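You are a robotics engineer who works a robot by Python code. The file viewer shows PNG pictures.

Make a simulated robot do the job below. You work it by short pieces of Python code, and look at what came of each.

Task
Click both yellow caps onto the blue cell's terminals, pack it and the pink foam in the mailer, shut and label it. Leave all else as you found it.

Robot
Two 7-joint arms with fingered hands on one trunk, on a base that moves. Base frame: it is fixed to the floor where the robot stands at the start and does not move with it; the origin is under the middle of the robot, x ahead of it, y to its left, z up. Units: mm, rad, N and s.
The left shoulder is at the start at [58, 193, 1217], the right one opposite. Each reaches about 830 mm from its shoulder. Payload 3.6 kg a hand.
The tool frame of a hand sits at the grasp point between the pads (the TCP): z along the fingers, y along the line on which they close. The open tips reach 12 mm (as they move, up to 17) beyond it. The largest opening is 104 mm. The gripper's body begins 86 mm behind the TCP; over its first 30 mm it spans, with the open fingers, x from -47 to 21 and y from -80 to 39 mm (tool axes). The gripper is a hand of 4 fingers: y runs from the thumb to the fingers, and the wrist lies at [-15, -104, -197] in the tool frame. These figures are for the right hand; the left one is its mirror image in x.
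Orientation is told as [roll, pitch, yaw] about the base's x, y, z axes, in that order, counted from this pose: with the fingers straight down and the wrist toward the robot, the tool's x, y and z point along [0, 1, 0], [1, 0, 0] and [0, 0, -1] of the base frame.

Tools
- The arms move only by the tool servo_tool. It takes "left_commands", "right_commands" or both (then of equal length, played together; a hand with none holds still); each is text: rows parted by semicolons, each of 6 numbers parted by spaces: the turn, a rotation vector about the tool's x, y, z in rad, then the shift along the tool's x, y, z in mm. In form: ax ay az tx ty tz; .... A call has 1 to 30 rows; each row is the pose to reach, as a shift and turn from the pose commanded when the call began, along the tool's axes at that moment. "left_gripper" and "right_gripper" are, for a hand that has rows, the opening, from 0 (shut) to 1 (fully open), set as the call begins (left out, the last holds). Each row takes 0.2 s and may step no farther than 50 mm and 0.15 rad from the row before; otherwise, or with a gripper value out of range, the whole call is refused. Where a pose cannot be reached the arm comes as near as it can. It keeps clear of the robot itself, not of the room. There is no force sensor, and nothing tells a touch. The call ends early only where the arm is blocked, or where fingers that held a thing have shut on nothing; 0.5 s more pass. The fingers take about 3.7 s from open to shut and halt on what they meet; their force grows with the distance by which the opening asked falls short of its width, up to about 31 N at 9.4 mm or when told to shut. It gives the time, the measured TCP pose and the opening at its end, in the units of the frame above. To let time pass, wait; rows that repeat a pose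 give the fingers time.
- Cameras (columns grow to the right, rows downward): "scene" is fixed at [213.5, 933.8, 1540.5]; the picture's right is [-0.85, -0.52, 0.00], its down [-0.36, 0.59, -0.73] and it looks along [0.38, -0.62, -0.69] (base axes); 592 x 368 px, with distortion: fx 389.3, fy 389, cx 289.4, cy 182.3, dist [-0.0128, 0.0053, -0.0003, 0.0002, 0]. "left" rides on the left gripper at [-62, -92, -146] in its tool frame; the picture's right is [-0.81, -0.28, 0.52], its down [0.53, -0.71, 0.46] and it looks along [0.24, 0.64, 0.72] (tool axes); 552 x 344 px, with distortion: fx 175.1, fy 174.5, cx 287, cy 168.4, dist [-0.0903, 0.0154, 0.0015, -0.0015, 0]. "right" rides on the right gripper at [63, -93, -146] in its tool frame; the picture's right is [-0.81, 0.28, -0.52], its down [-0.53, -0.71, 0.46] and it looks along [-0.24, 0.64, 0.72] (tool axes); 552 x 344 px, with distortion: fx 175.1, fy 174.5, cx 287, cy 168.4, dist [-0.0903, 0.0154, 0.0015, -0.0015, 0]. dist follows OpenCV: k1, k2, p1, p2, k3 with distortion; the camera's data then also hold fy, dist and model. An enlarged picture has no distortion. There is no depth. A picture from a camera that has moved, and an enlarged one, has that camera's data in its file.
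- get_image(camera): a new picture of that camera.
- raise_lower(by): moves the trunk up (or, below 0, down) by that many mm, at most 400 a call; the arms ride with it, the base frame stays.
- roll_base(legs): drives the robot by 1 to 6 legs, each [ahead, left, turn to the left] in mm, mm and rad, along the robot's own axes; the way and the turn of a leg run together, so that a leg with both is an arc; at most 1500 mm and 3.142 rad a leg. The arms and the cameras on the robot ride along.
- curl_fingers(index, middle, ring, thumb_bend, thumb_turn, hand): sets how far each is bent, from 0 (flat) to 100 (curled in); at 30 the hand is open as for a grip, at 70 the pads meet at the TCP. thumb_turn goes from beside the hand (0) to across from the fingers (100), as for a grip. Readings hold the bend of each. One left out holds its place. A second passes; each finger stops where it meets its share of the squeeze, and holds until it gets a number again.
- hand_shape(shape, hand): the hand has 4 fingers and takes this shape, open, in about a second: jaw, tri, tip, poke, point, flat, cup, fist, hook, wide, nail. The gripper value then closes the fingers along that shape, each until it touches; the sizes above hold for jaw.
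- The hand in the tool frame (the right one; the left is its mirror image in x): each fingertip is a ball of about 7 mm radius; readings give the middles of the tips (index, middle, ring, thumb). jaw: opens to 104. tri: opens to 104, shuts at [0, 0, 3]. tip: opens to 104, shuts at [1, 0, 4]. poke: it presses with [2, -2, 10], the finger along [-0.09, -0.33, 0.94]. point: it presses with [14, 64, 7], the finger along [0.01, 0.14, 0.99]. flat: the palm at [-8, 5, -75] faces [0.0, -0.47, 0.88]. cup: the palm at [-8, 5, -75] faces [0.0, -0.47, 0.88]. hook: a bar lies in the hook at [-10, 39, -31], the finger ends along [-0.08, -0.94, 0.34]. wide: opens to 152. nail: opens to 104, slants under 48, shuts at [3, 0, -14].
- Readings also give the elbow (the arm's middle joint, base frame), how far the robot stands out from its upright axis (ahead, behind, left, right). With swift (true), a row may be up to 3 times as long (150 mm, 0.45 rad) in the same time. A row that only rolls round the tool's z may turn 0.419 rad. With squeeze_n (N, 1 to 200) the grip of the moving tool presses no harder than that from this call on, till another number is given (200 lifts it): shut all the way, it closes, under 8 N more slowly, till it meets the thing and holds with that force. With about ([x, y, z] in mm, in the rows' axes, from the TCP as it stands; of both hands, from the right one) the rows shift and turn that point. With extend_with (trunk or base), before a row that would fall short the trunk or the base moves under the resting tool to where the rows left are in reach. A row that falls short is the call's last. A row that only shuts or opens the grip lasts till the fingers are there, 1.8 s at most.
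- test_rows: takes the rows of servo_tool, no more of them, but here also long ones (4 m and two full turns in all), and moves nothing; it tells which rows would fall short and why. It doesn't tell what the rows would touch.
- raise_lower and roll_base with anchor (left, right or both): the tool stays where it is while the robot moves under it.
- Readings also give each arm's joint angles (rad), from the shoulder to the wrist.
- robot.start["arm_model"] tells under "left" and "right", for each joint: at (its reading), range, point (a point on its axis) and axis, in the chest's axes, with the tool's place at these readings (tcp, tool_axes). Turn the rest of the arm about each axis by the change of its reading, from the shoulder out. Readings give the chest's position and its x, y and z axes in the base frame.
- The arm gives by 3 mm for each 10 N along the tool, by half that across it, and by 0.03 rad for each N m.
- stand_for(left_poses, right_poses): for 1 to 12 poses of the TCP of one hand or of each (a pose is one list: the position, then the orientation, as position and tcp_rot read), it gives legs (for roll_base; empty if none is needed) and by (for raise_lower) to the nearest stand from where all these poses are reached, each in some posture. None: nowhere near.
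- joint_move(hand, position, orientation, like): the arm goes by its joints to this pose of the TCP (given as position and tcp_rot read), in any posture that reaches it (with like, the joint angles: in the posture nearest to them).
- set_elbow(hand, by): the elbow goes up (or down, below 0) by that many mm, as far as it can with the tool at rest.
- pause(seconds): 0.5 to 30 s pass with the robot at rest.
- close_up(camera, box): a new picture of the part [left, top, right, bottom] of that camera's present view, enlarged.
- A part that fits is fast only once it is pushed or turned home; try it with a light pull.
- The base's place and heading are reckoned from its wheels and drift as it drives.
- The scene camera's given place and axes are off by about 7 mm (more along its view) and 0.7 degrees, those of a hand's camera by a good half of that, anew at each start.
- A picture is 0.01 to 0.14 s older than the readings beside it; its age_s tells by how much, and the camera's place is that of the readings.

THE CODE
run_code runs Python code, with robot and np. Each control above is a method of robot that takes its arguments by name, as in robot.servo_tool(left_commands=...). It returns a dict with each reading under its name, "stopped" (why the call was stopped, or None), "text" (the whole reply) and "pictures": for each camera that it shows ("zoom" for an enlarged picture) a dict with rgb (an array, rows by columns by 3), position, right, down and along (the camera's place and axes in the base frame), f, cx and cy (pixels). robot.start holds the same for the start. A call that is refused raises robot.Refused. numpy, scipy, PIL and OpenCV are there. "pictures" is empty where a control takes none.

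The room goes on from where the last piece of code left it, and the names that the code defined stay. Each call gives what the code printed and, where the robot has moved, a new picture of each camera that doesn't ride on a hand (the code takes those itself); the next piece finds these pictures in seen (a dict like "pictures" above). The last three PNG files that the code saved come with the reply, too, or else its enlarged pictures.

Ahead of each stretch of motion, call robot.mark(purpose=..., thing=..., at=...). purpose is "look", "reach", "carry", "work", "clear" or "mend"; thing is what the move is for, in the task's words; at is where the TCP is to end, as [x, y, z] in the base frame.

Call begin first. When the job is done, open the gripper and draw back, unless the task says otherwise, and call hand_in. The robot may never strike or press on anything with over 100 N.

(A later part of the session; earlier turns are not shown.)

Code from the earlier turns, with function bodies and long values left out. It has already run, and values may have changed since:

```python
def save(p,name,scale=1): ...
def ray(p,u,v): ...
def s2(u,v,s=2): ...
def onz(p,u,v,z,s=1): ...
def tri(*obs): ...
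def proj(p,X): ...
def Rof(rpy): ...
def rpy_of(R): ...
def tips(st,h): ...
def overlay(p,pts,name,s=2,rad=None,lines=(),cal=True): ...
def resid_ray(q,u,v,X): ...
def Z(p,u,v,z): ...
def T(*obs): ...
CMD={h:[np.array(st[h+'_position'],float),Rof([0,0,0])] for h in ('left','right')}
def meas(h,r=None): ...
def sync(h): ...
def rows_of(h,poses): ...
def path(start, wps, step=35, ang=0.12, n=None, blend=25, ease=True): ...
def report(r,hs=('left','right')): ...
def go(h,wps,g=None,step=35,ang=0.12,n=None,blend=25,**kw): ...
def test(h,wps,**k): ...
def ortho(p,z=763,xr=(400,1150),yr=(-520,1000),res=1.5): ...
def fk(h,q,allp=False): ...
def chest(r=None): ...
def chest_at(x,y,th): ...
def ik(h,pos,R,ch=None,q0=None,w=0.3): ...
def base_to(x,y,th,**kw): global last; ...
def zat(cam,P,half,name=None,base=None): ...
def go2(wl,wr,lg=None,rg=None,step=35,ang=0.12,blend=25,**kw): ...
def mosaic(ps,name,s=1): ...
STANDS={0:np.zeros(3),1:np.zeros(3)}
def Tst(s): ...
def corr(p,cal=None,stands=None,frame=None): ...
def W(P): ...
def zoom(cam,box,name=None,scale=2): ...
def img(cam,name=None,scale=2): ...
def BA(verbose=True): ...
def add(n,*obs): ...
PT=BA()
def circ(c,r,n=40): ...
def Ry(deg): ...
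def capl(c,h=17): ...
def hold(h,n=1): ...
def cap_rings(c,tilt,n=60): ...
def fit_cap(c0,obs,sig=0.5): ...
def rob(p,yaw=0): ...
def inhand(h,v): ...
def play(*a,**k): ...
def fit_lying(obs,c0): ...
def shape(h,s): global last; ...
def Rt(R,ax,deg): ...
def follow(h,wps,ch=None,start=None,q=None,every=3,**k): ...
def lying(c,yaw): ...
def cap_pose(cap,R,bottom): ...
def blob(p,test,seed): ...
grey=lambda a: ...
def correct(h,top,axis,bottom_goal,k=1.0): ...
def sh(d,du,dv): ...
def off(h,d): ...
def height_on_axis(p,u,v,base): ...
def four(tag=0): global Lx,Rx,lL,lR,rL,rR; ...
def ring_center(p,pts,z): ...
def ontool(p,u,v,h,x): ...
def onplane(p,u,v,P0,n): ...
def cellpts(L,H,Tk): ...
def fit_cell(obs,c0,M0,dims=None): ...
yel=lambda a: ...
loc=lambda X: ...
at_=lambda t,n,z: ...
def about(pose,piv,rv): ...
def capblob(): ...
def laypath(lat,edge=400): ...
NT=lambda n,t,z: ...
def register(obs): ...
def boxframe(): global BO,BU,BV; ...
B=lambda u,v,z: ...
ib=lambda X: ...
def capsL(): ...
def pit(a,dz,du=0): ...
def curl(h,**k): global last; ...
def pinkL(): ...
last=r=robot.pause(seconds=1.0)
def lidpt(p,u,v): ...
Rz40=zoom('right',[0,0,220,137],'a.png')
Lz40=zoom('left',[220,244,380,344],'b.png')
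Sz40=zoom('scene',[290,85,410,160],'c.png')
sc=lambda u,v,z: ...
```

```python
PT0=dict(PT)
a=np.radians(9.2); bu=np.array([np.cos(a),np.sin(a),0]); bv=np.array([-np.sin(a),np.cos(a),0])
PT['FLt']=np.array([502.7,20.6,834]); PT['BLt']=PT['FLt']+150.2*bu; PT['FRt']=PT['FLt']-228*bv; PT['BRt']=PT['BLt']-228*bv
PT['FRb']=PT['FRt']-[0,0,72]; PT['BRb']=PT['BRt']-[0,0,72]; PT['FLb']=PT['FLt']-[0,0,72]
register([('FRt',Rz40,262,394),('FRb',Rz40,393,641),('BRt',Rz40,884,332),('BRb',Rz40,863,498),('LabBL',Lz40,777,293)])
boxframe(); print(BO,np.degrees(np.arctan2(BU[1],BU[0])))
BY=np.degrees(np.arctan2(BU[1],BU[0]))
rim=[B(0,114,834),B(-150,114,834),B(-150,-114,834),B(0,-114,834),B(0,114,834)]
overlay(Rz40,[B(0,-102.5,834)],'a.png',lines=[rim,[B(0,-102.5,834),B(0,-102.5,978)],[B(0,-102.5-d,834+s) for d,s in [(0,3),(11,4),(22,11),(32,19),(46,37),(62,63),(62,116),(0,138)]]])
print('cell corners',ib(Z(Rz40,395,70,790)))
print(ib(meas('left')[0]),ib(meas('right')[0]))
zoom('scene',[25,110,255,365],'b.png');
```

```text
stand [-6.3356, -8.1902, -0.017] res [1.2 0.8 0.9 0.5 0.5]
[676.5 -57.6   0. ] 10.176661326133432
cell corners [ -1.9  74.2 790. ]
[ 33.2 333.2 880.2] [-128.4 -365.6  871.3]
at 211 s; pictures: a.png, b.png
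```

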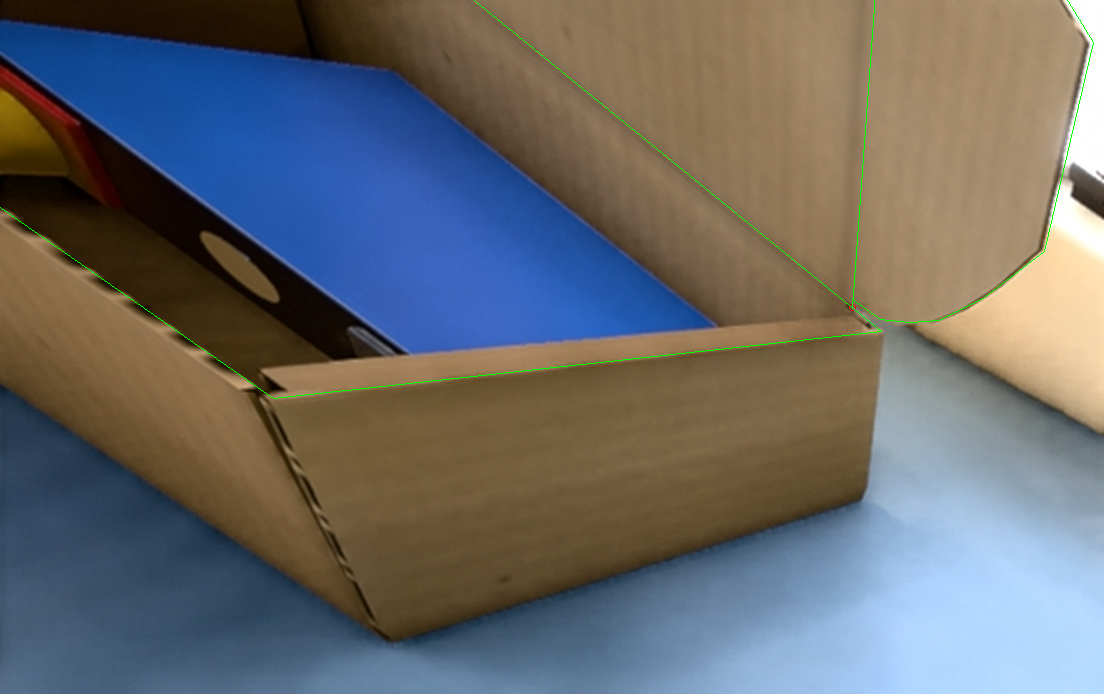

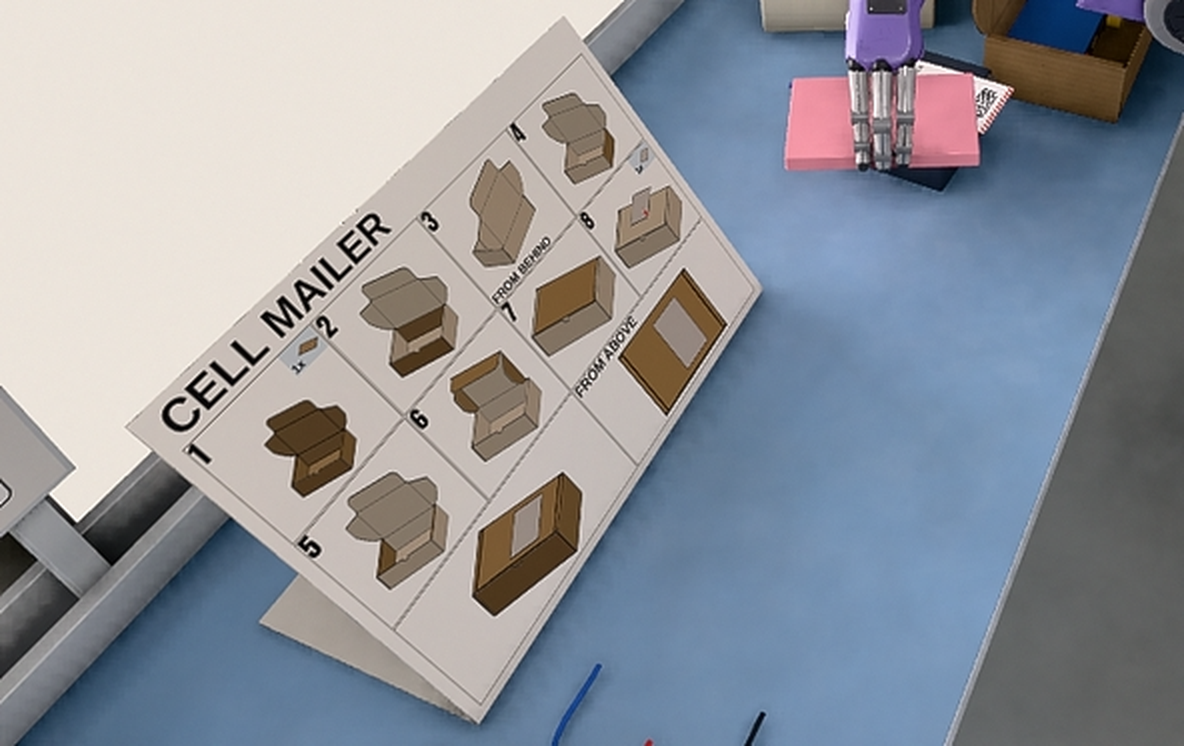

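```python
RF=lambda yaw,t=-2:Rt(Ry(yaw),'x',t)
wps=[(B(-65,275,882),RF(75)),(B(-100,150,878),RF(25,-3)),(B(-90,20,868),RF(BY,-5)),(B(-80,-0.5,856),RF(BY,-5))]
for P,R in path(CMD['left'],wps):
    cs=np.array([ib(P+R@np.array([5+sx*84,-2.5+sy*56.5,10])) for sx in np.linspace(-1,1,9) for sy in np.linspace(-1,1,9)]+[ib(P+R@np.array([x,78,-45])) for x in (-15,40)])
    dist=np.hypot(np.maximum(cs[:,1]-165,0),cs[:,0]+3).min()
    print(ib(P),round(dist,1),round(cs[:,2].min(),1))
test('left',wps); follow('left',wps);
```

```text
[ 26.  329.  880.3] 89.4 868.3
[ 11.8 320.5 880.6] 91.4 868.6
[ -2.4 312.1 880.9] 88.3 868.8
[-16.6 303.7 881.1] 79.4 869.1
[-30.8 295.2 881.4] 66.3 869.3
[-45.1 286.8 881.6] 47.4 869.6
[-58.8 277.9 881.9] 29.0 869.8
[-67.7 264.9 881.7] 26.3 869.5
[-72.5 248.3 881.1] 26.3 868.8
[-77.1 231.6 880.6] 20.9 868.1
[-81.8 215.  880.1] 10.3 867.4
[-86.5 198.3 879.5] 5.8 866.7
[-91.2 181.6 879. ] 3.4 866.1
[-95.8 164.9 878.5] 13.9 865.4
[-98.6 143.7 877.4] 18.7 864.3
[-97.1 112.6 875.1] 17.6 861.4
[-94.5  78.8 872.5] 15.7 858.2
[-91.9  45.  869.9] 14.1 855.1
[-86.2  13.3 863.4] 9.4 848.3
[-80.   -0.5 856. ] 3.2 840.9
every row is in reach
left fingertips at the last pose, as now bent (base frame): [[659.0, -67.0, 861.0], [655.0, -51.0, 858.0], [651.0, -34.0, 861.0], [532.0, -84.0, 851.0]]
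0 [644.  270.8 880.3] [1.05, -0.02, 0.13, 1.35, -0.85, -2.0, 1.44] 0.0 elbow [417.7  88.4 985.6] wrist [ 682.4  165.5 1074. ]
3 [606.5 238.4 881.1] [0.8, -0.0, 0.02, 1.76, -0.77, -1.98, 1.15] 0.0 elbow [353.9  80.1 941. ] wrist [ 606.5  126.2 1074.7]
6 [569.6 205.6 881.9] [0.58, 0.05, -0.06, 2.08, -0.63, -1.93, 0.93] 0.0 elbow [289.6  83.2 916.6] wrist [ 531.1  100.1 1075.4]
9 [559.7 156.8 880.6] [0.45, 0.09, -0.17, 2.25, -0.5, -1.85, 0.78] 0.0 elbow [248.8  86.4 909.1] wrist [ 486.5   70.  1073.4]
12 [554.7 105.  879. ] [0.37, 0.15, -0.27, 2.35, -0.36, -1.75, 0.65] 0.0 elbow [221.   96.5 908.1] wrist [ 455.3   47.7 1071. ]
15 [561.   36.1 875.1] [0.37, 0.15, -0.43, 2.35, -0.3, -1.67, 0.55] 0.0 elbow [219.1  93.1 907.6] wrist [ 446.7    9.  1065.5]
18 [589.4 -59.7 863.4] [0.45, 0.03, -0.64, 2.18, -0.38, -1.58, 0.55] 0.0 elbow [247.5  55.8 907.6] wrist [ 467.4  -66.4 1050.8]
19 [597.9 -72.2 856. ] [0.47, 0.01, -0.66, 2.12, -0.4, -1.56, 0.57] 0.0 elbow [253.4  47.9 908.5] wrist [ 475.9  -78.8 1043.5]
at 211 s; pictures: scene
```

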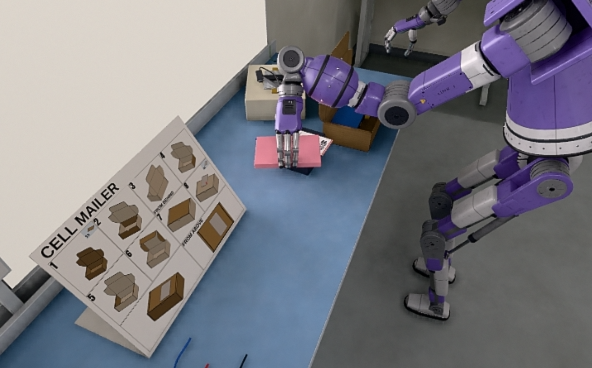

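```python
wps=[(B(-68,290,882),RF(72)),(B(-106,175,878),RF(22,-3)),(B(-96,35,868),RF(BY,-5)),(B(-82,-0.5,854),RF(BY,-6))]
dm=[]
for P,R in path(CMD['left'],wps):
    cs=np.array([ib(P+R@np.array([5+sx*84,-2.5+sy*56.5,10])) for sx in np.linspace(-1,1,19) for sy in np.linspace(-1,1,19)]+[ib(P+R@np.array([x,78,-45])) for x in (-15,40)])
    dm.append(np.hypot(np.maximum(cs[:,1]-165,0),cs[:,0]+3).min())
print(np.array(dm))
assert min(dm[:-2])>14
robot.mark(purpose='carry',thing='pink foam',at=B(-78,0,838).tolist())
go('left',wps)
L41=img('left','a.png'); Rz41=zoom('right',[0,0,220,137],'b.png'); Sz41=zoom('scene',[290,70,430,157],'c.png')
```

```text
[90.1 95.  94.3 88.1 76.7 60.5 45.1 39.8 41.4 38.7 31.1 18.7  7.6 18.7
 27.8 24.4 22.6 21.  18.9 11.6  6.1]
Traceback (most recent call last):
  File "code106", line 7, in <module>
    assert min(dm[:-2])>14
           ^^^^^^^^^^^^^^^
AssertionError
at 211 s; pictures: none, as the robot has not moved
```

```python
wps=[(B(-75,295,882),RF(72)),(B(-112,190,878),RF(22,-3)),(B(-98,40,868),RF(BY,-5)),(B(-82,-0.5,854),RF(BY,-6))]
dm=[]
for P,R in path(CMD['left'],wps):
    cs=np.array([ib(P+R@np.array([5+sx*84,-2.5+sy*56.5,10])) for sx in np.linspace(-1,1,19) for sy in np.linspace(-1,1,19)]+[ib(P+R@np.array([x,78,-45])) for x in (-15,40)])
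    dm.append(np.hypot(np.maximum(cs[:,1]-160,0),cs[:,0]+3).min())
print(np.array(dm))
assert min(dm[:-2])>14
robot.mark(purpose='carry',thing='pink foam',at=B(-78,0,838).tolist())
go('left',wps)
L41=img('left','a.png'); Rz41=zoom('right',[0,0,220,137],'b.png'); Sz41=zoom('scene',[290,70,430,157],'c.png')
```

```text
[ 95.2 101.1 101.3  96.1  85.6  70.1  56.6  52.3  53.3  53.2  48.5  39.
  25.3  20.8  32.   34.1  28.3  25.9  23.6  20.2  11.6   6.1]
t 215.7 stopped: None
left [594.8 -73.7 855.2] [0.0, -0.101, 0.176] err [-1.1 -1.1  1.2] rot err [-0.001, 0.004, -0.002] gap 107.2 wide
at 216 s; pictures: scene, a.png, b.png, c.png
```

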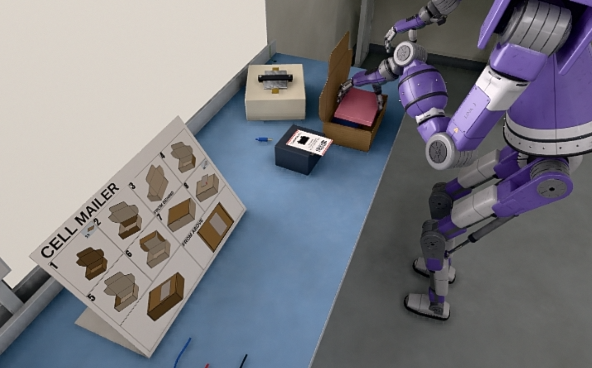

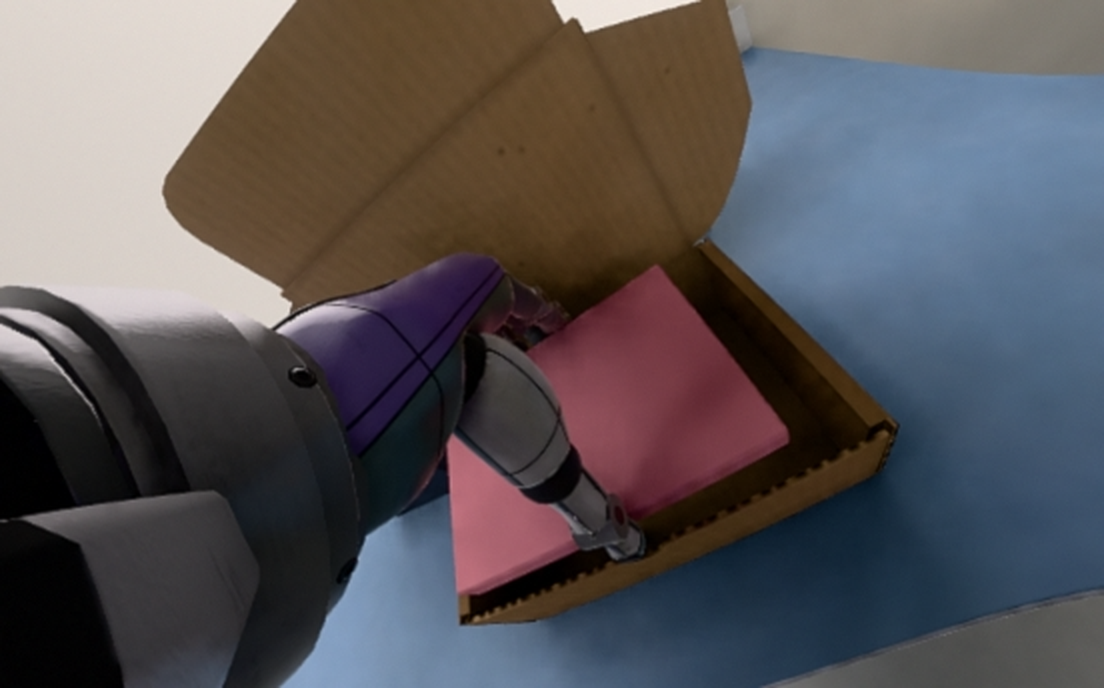

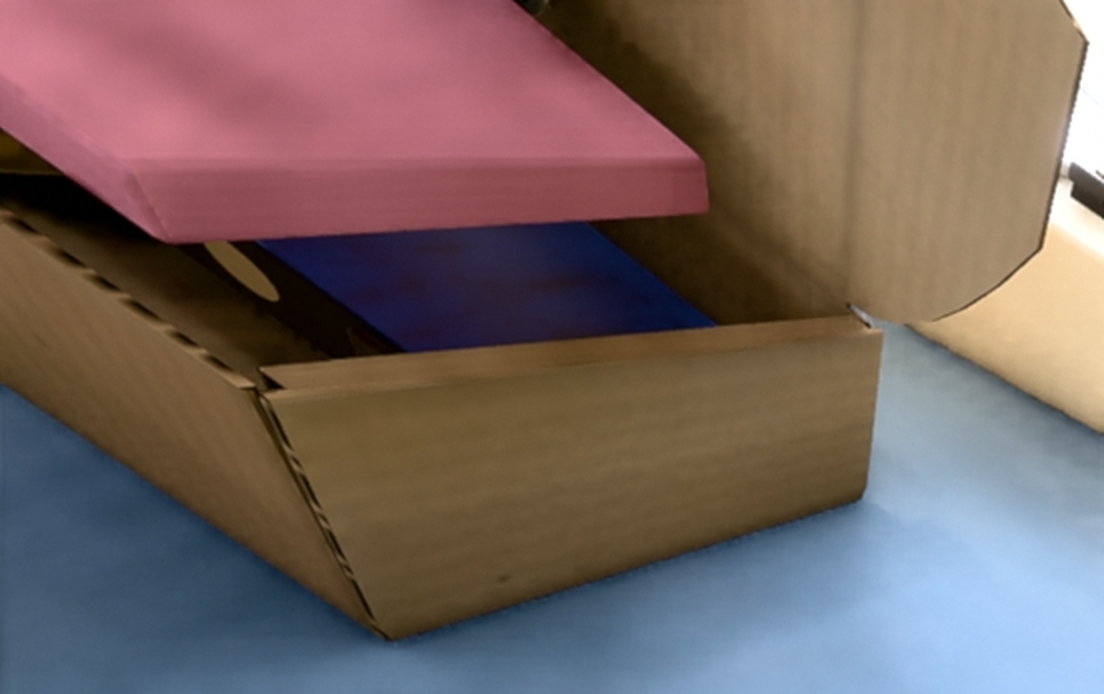

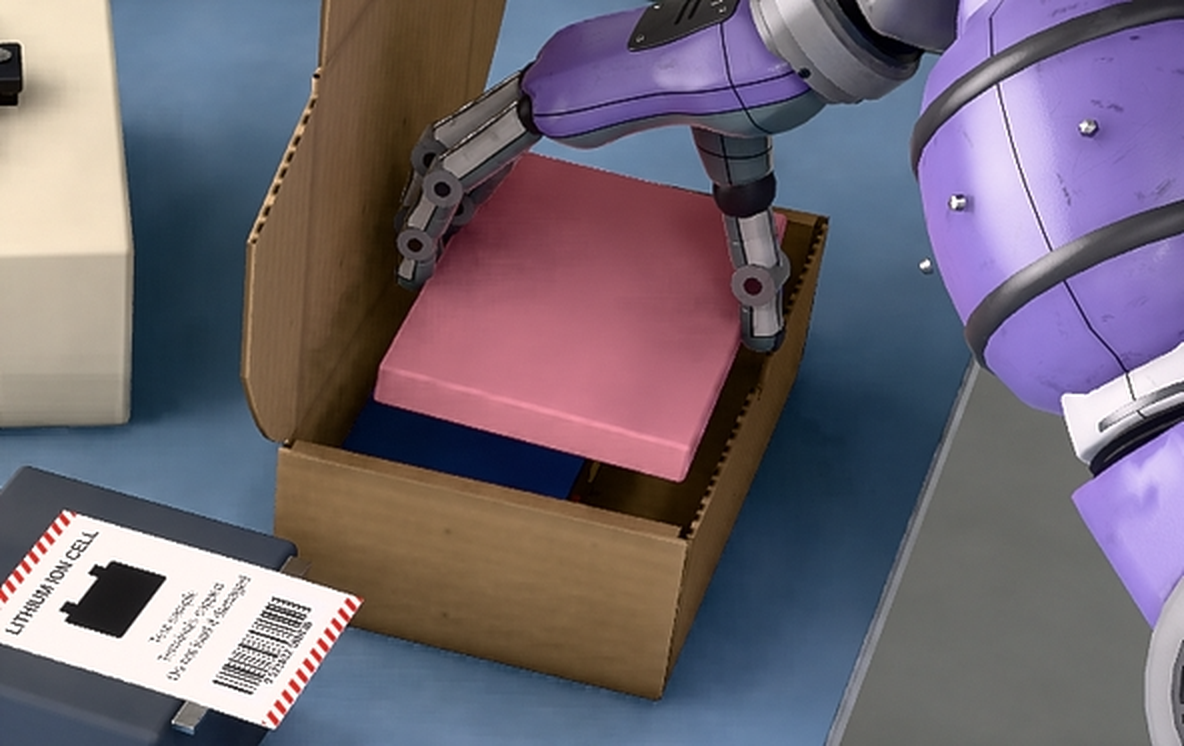

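```python
for nm,o in {'foam BR top':((L41,657,266),(Rz41,704,163)),'foam FR top':((L41,789,431),(Rz41,131,165)),'wingR63':((L41,751,103),(Rz41,1088,43))}.items():
    X=T(*o); X=X[0] if isinstance(X,tuple) else X; print(nm,ib(X))
X=T((L41,456,590),(Sz41,690,447)); X=X[0] if isinstance(X,tuple) else X; print('FL top',ib(X))
print([ib(t) for t in tips(last,'left')])
for uv in [(501,152),(521,150),(592,107),(572,19),(165,185),(668,71)]:
    print(uv,ib(onplane(L41,*uv,B(-1,0,0),BU)))
overlay(L41,[B(-150,0,822)],'a.png',lines=[rim,[B(0,-102.5,z) for z in np.linspace(834,978.5,9)],[B(0,v,978.5) for v in np.linspace(-102.5,102.5,19)]])
```

```text
foam BR top [-25.5 -75.1 859.3]
foam FR top [-139.1  -78.7  853.6]
wingR63 [ -10.7 -159.4  928.4]
FL top [-141.9   91.8  857.2]
[array([-20.7,  -8. , 859.1]), array([-22.8,   9.7, 858.2]), array([-23.3,  25.9, 860.5]), array([-149.3,   -0.7,  849.4])]
(501, 152) [ -1.  -42.4 955.9]
(521, 150) [ -1.  -50.6 950.6]
(592, 107) [ -1.  -90.1 945.4]
(572, 19) [  -1.  -101.3  979.2]
(165, 185) [  -1.    81.8 1042.5]
(668, 71) [  -1.  -129.5  937. ]
at 216 s; pictures: a.png
```

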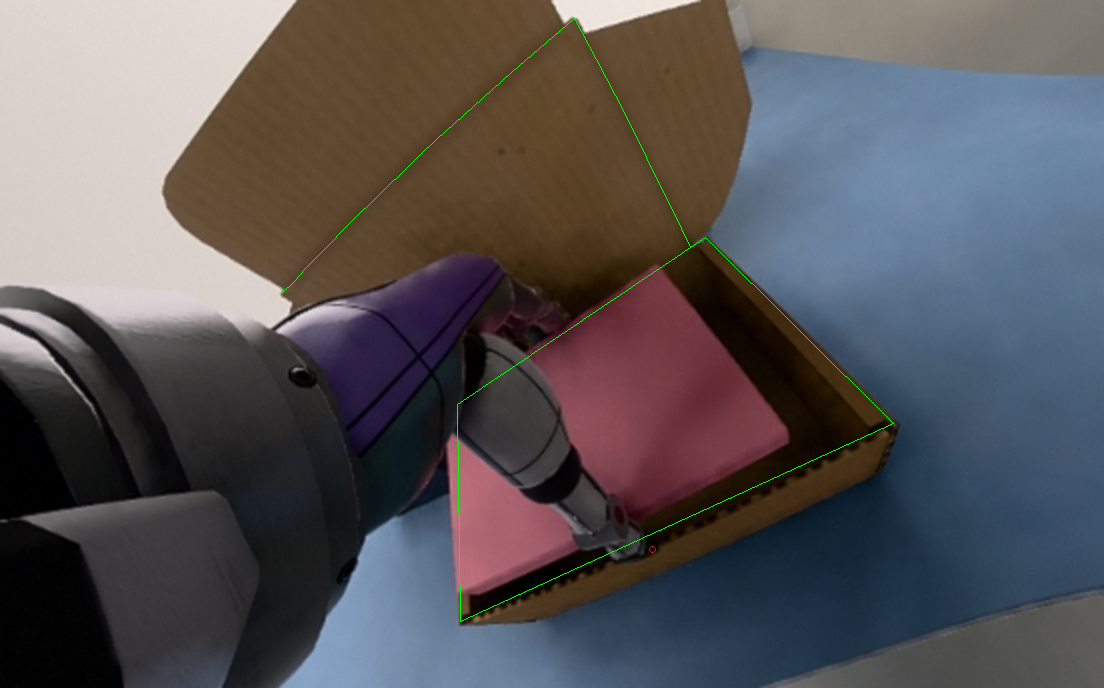

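```python
robot.mark(purpose='carry',thing='pink foam',at=B(-76,-1,834).tolist())
go('left',[(B(-76.5,-1,834),RF(BY,-5))],step=9)
print([ib(t) for t in tips(last,'left')])
assert np.linalg.norm(meas('left')[0]-CMD['left'][0])<4
play(left=hold('left',1),lg=0.78)
print([ib(t) for t in tips(last,'left')])
L42=img('left','a.png'); Rz42=zoom('right',[0,0,220,137],'b.png'); Sz42=zoom('scene',[290,70,430,157],'c.png')
```

```text
t 216.9 stopped: None
left [601.  -73.5 834. ] [-0.003, -0.094, 0.179] err [-0.4 -1.4  0. ] rot err [-0.002, -0.007, 0.001] gap 107.2 wide
[array([-14.5,  -8.7, 837.5]), array([-16.6,   9. , 836.6]), array([-17.2,  25.2, 838.8]), array([-143.2,   -1.8,  828.7])]
t 218.4 stopped: None
left [600.5 -73.5 833.7] [0.004, -0.089, 0.177] err [-0.9 -1.4 -0.3] rot err [0.004, -0.001, -0.0] gap 118.5 wide
[array([-12.3,  -8.7, 839.4]), array([-11.3,   8.5, 839.7]), array([-13.2,  25.6, 841.7]), array([-148.8,   -3. ,  831.7])]
at 218 s; pictures: scene, a.png, b.png, c.png
```

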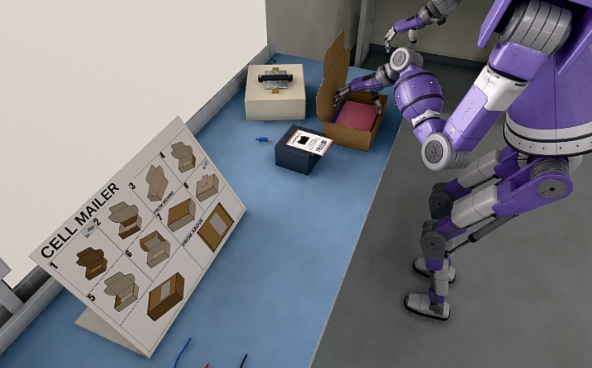

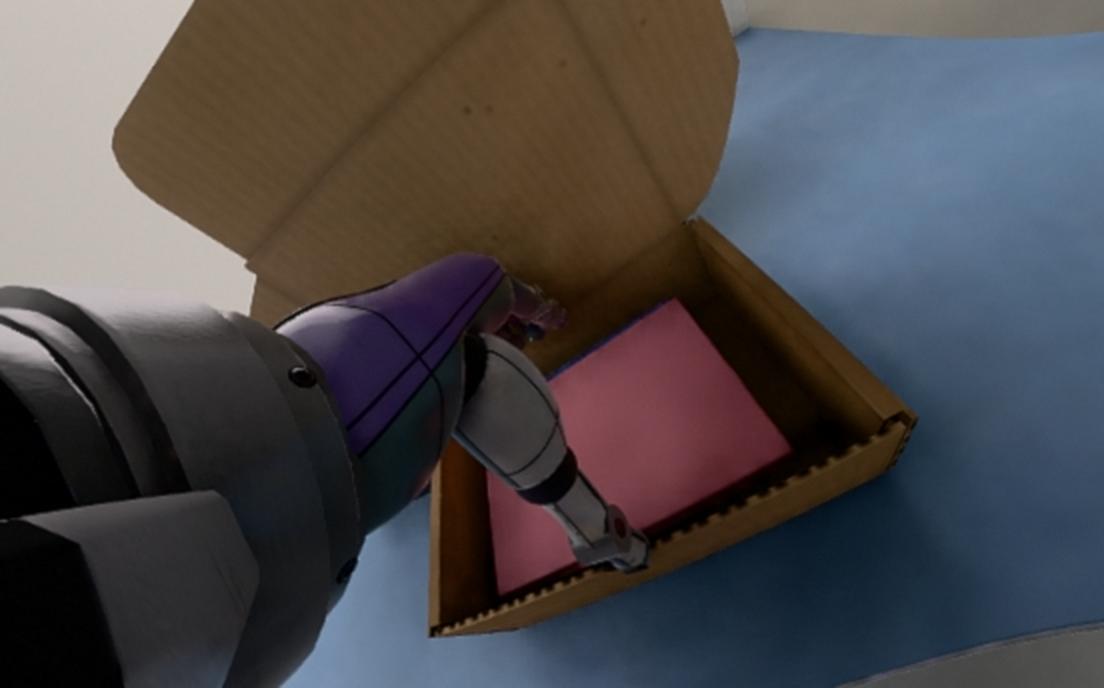

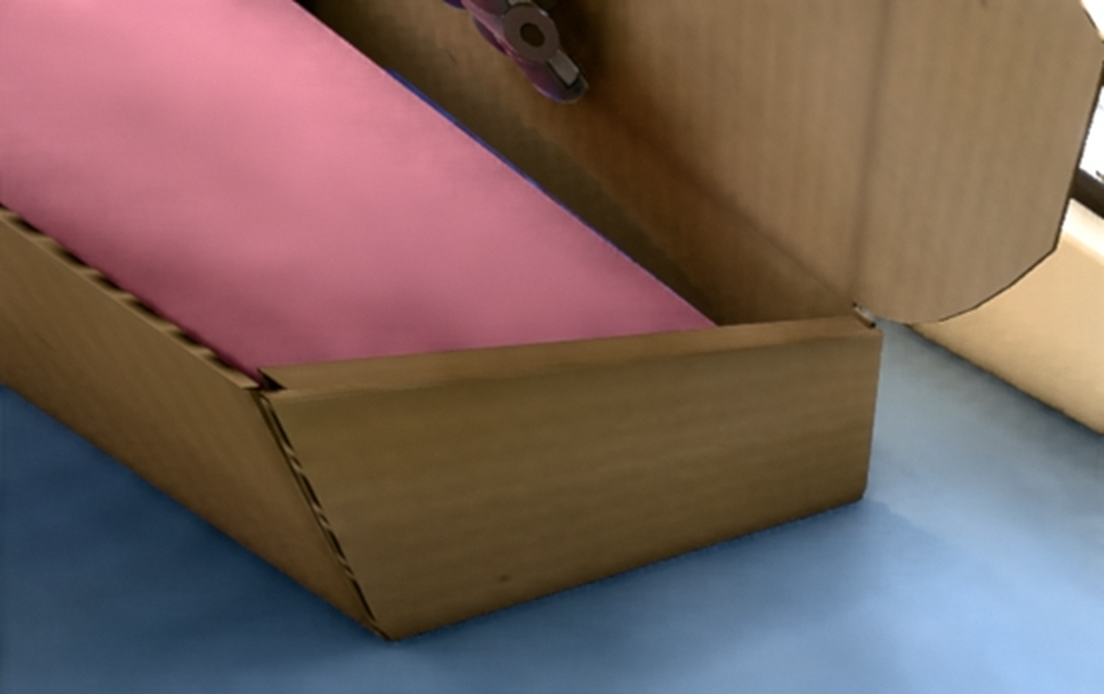

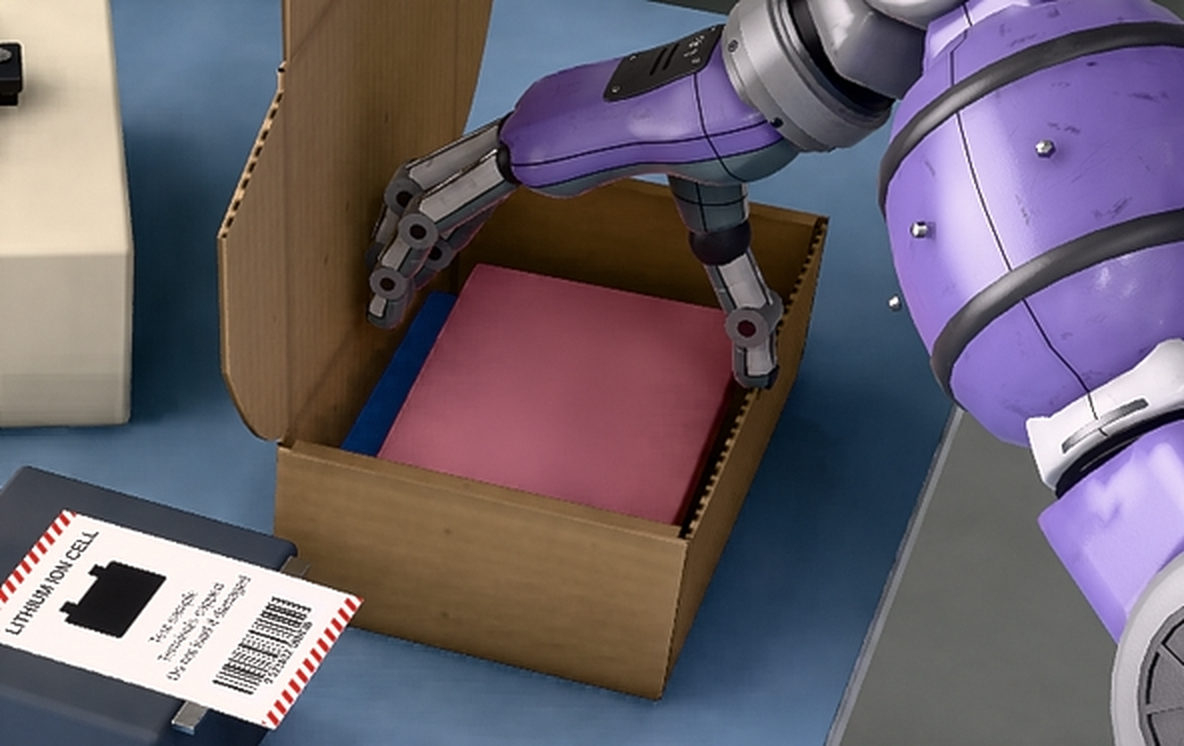

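```python
X,e=T((L42,675,298),(Sz42,477,265)); print(ib(X),e)
for uv in [(675,298),(794,451),(499,596)]: print(ib(Z(L42,*uv,805)))
print('wing tip', ib(onplane(Sz42,222,236,B(0,164.5,0),BV)), ib(onplane(Sz41,250,242,B(0,164.5,0),BV)))
Lz42=zoom('left',[200,170,480,344],'a.png')
```

```text
[-21.3 -74.9 805.4] [0.1, 0.1]
[-21.1 -74.9 805. ]
[-134.7  -78.7  805. ]
[-138.6   91.5  805. ]
wing tip [  8.8 164.5 949.9] [ -0.9 164.5 949.8]
at 218 s; pictures: a.png
```

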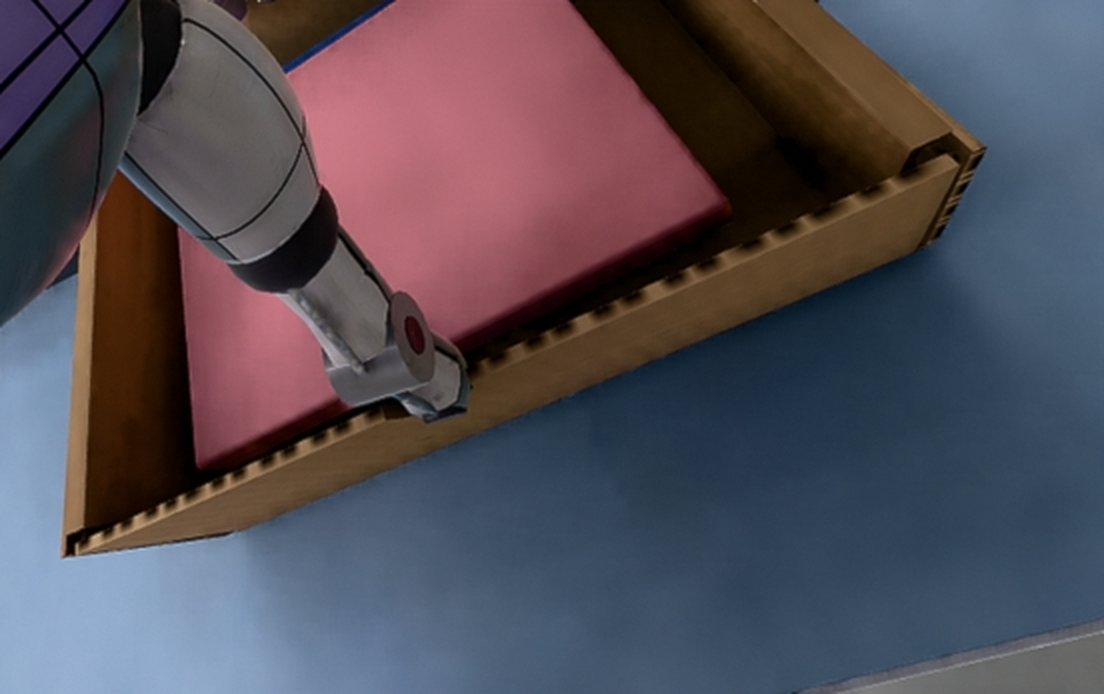

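```python
robot.mark(purpose='work',thing='pink foam',at=B(-58,-4,815).tolist())
go('left',[(B(-75,3,826),RF(BY,-3)),(B(-75,5,818.5),RF(BY+1,-1.5))],g=0.14,n=11,squeeze_n=200)
print([ib(t) for t in tips(last,'left')])
Rz43=zoom('right',[0,0,120,75],'b.png'); Sz43=zoom('scene',[290,70,430,157],'c.png')
```

```text
t 221.1 stopped: None
left [600.8 -66.2 818. ] [-0.002, -0.026, 0.199] err [-1.  -0.3 -0.5] rot err [-0.002, -0.0, 0.004] gap 20.8 wide
[array([-58.4,  -0.9, 814.8]), array([-59.7,  16. , 814.5]), array([-58.7,  32.9, 818. ]), array([-94. ,   5. , 815.1])]
at 221 s; pictures: scene, b.png, c.png
```

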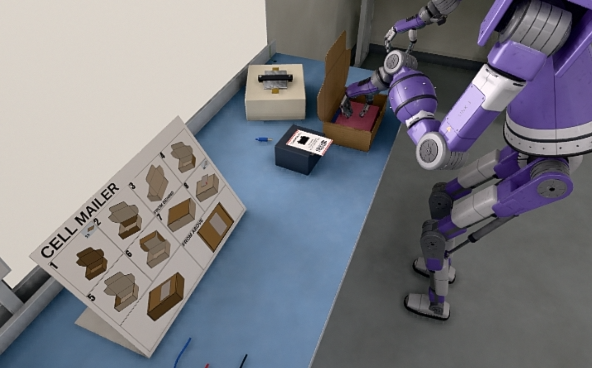

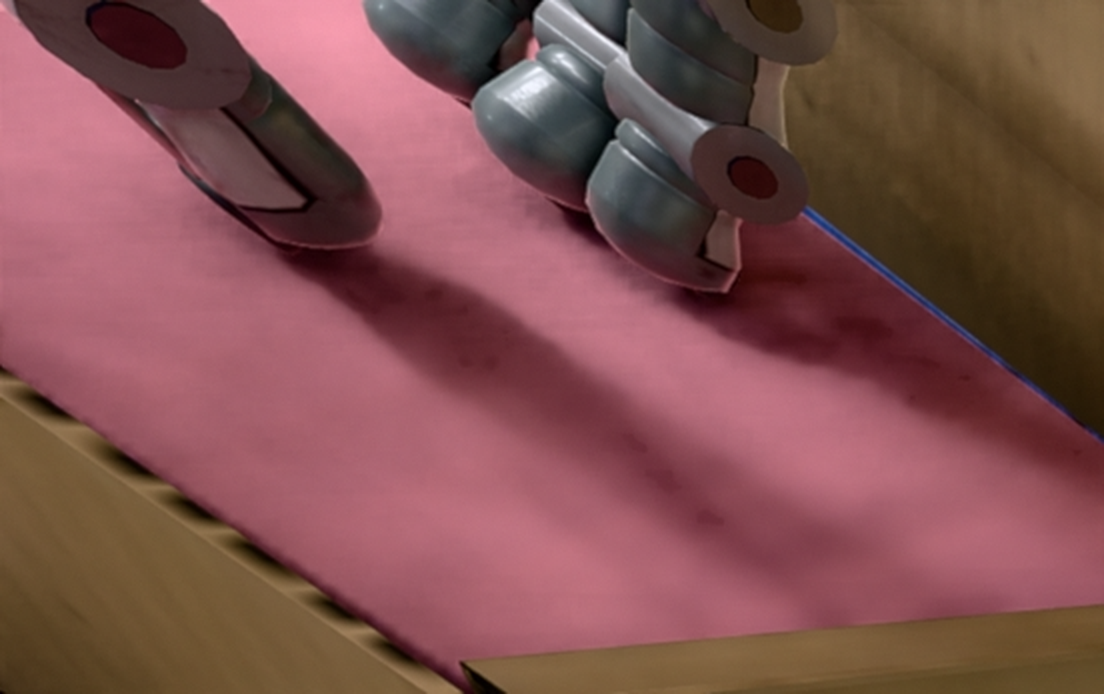

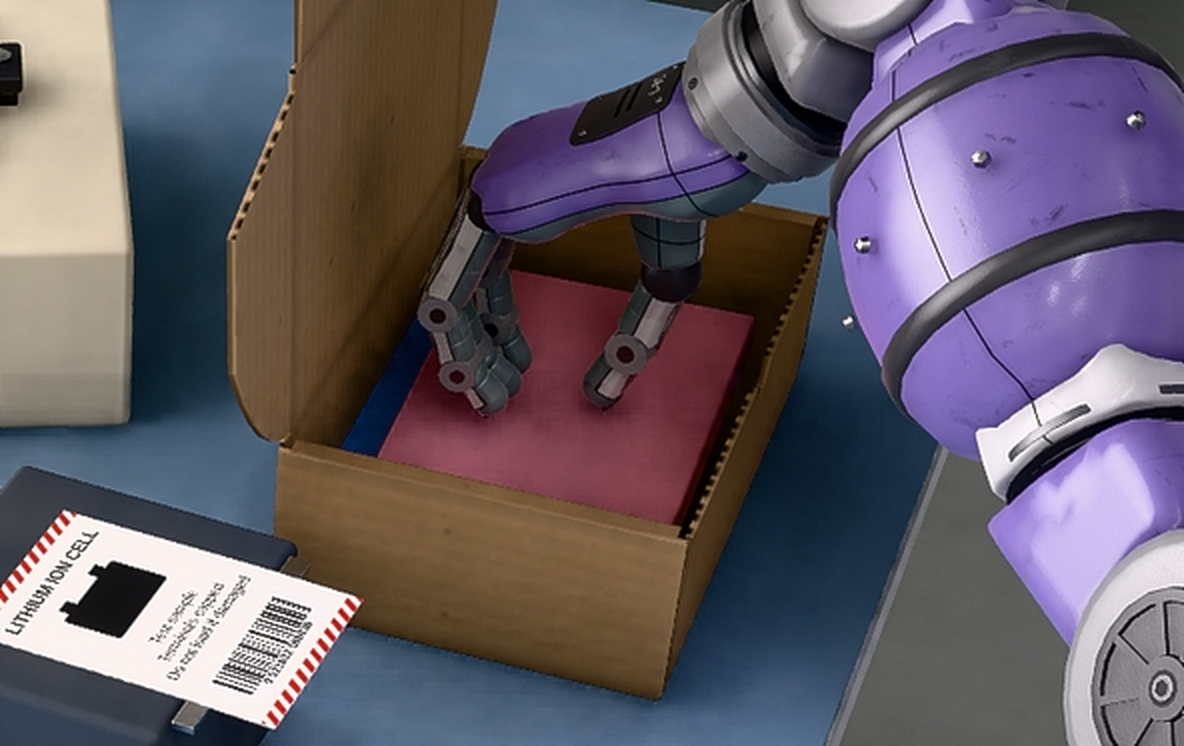

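```python
ps=path(CMD['left'],[(B(-75,5,815.6),RF(BY+1,-1.5))],step=1.6)
ps+=path(ps[-1],[(B(-58,-3,815.6),RF(BY-0.5,-1.5))],step=5)
play(left=ps)
print([ib(t) for t in tips(last,'left')])
L44=img('left','a.png'); Sz44=zoom('scene',[290,70,430,157],'c.png')
```

```text
t 222.9 stopped: None
left [617.8 -70.6 818.6] [0.003, -0.02, 0.167] err [-2.2  0.2  3. ] rot err [0.002, 0.007, -0.002] gap 19.2 wide
[array([-42.7,  -8.8, 815.2]), array([-43.4,   8.2, 815.1]), array([-41.9,  25. , 818.6]), array([-77.8,  -3.6, 813.6])]
at 223 s; pictures: scene, a.png, c.png
```

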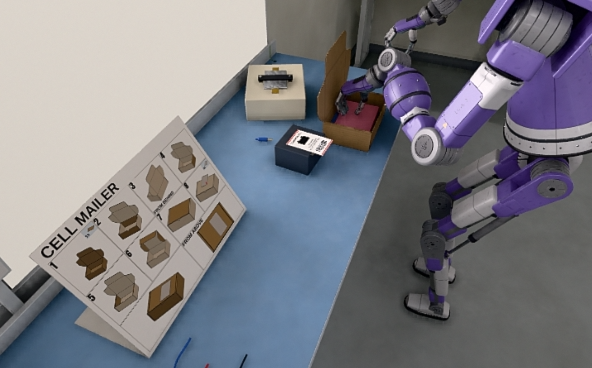

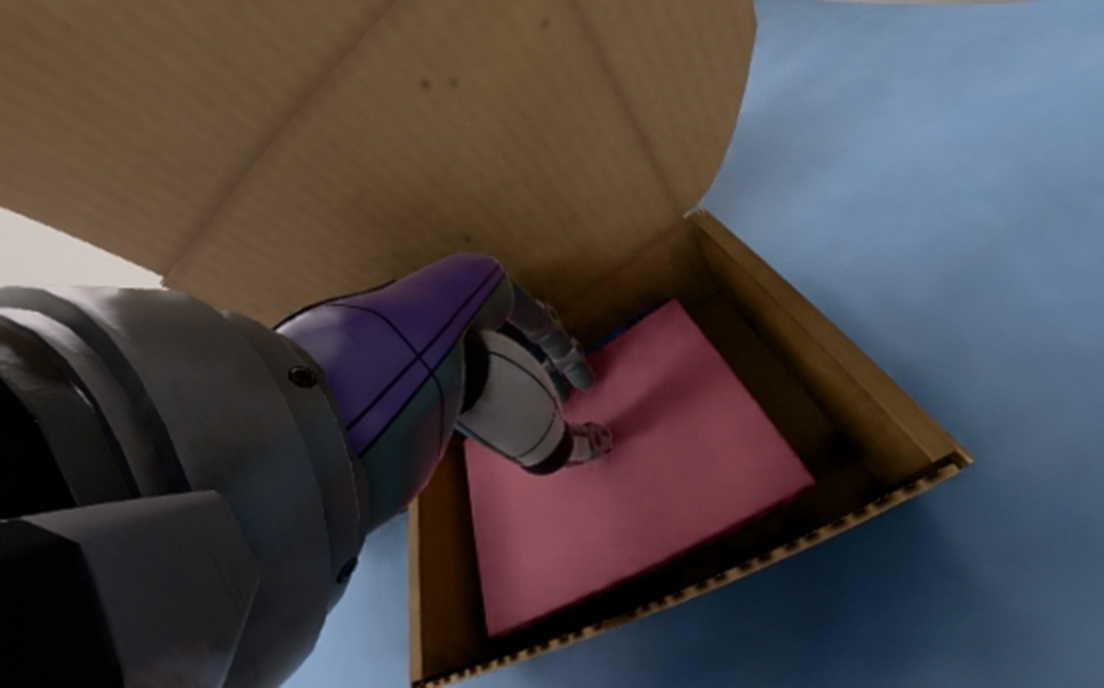

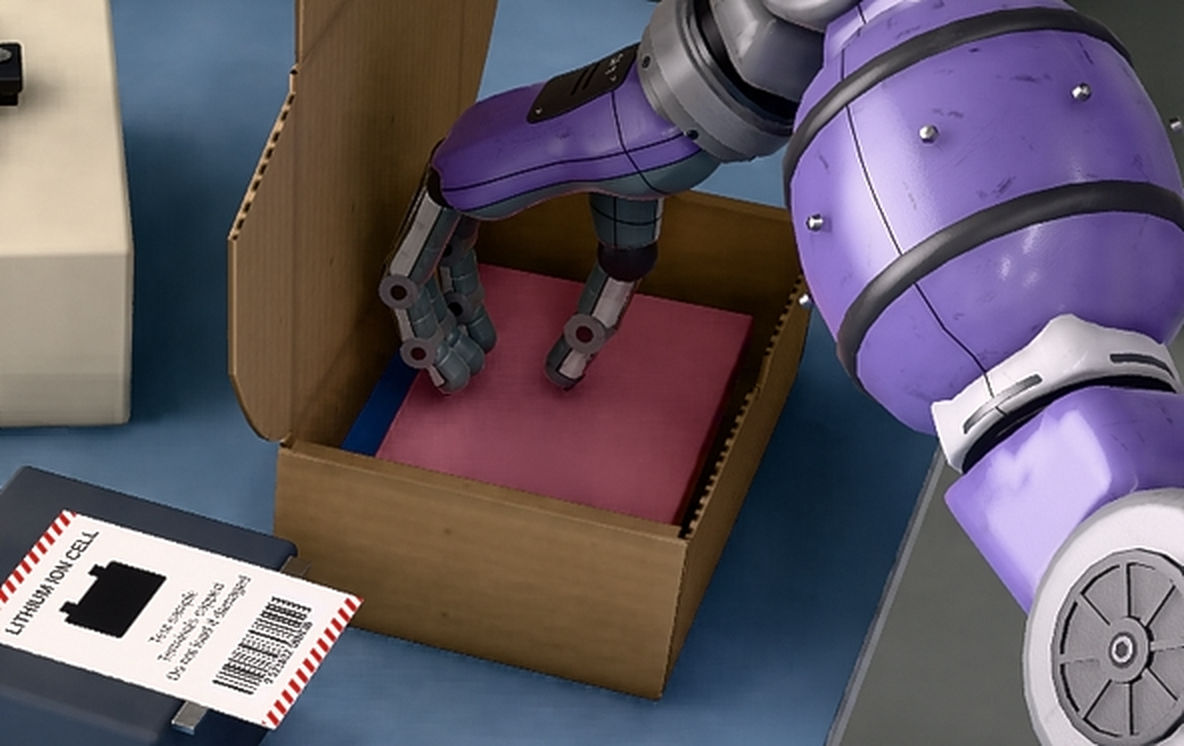

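```python
for uv in [(675,298),(814,481),(489,636)]: print('foam',ib(Z(L44,*uv,805)))
Lz44=zoom('left',[260,270,380,344],'a.png')
robot.mark(purpose='mend',thing='pink foam',at=B(-74,0,818).tolist())
go('left',[(B(-62,-1,824),RF(BY,-2.5)),(B(-91,8,829),RF(BY,-7))],g=0.49,n=7,blend=8)
print([ib(t) for t in tips(last,'left')])
Lz45=zoom('left',[240,220,400,320],'b.png'); Sz45=zoom('scene',[290,70,430,157],'c.png')
```

```text
foam [-20.8 -76.  805. ]
foam [-134.8  -78.2  805. ]
foam [-138.7   91.8  805. ]
t 224.8 stopped: None
left [585.  -67.1 829.4] [0.0, -0.124, 0.176] err [-0.5 -1.3  0.4] rot err [0.0, -0.002, -0.002] gap 74.6 wide
[array([-48.1,   1.4, 830.7]), array([-46.3,  17.9, 831.5]), array([-47.5,  34.7, 834.1]), array([-136.7,    6.9,  820.5])]
at 225 s; pictures: scene, a.png, b.png, c.png
```

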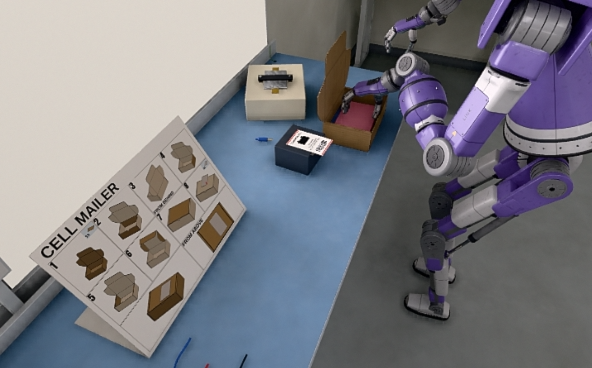

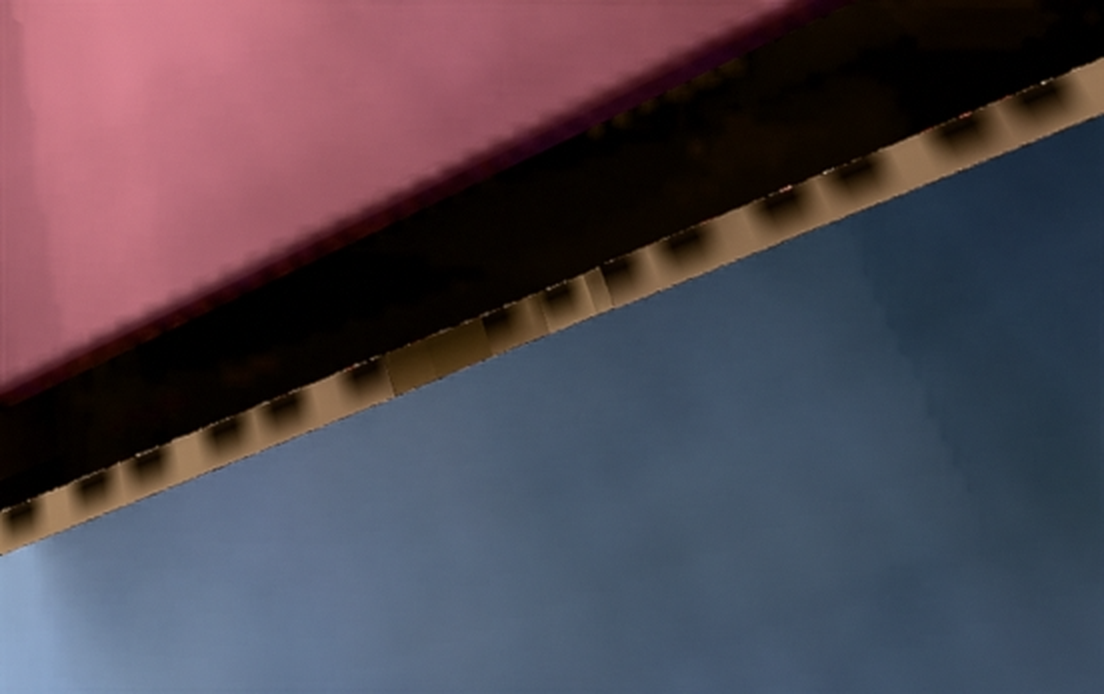

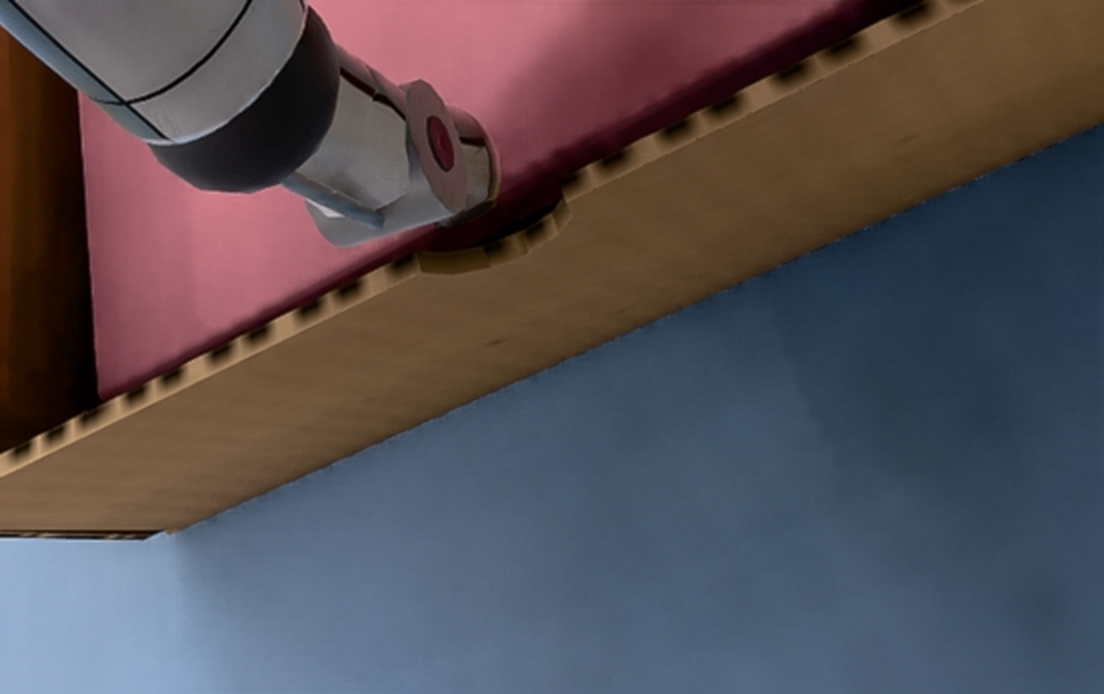

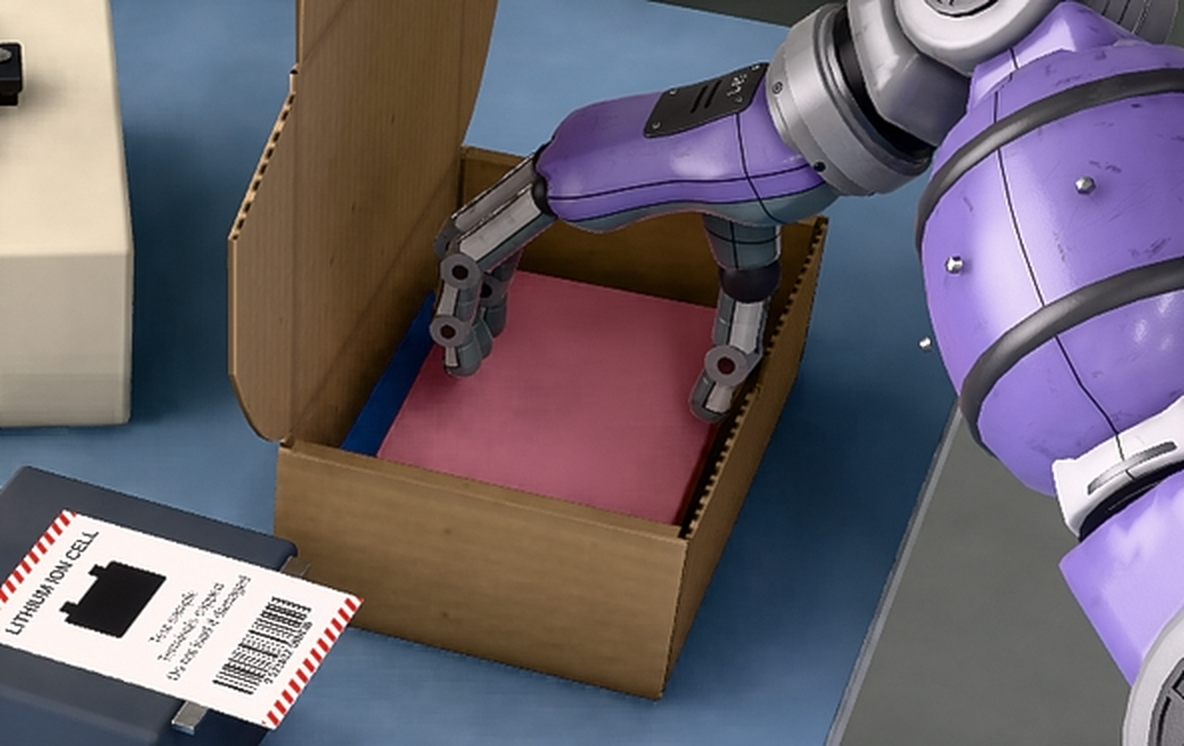

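```python
for uv in [(385,356),(397,396),(600,268),(612,309),(0,510),(1100,58)]: print(ib(Z(Lz44,*uv,834)))
for uv in [(415,253),(422,273),(561,184),(570,203)]: print(ib(Z(Lz45,*uv,834)))
print('foam edge',ib(Z(Lz44,440,170,805)))
print(T((Lz44,385,356),(Lz45,415,253)),T((Lz44,600,268),(Lz45,561,184)))
```

```text
[-150.6   10.6  834. ]
[-153.4   10.5  834. ]
[-150.6  -11.3  834. ]
[-153.3  -11.   834. ]
[-150.3   55.4  834. ]
[-150.4  -55.6  834. ]
[-150.5    9.6  834. ]
[-153.1    9.3  834. ]
[-150.7  -12.7  834. ]
[-153.2  -12.9  834. ]
foam edge [-137.2   13.9  805. ]
(array([526.5, -74.9, 835.2]), [0.4, 0.4]) (array([530.3, -96.3, 834.8]), [0.7, 0.7])
at 225 s; pictures: none, as the robot has not moved
```

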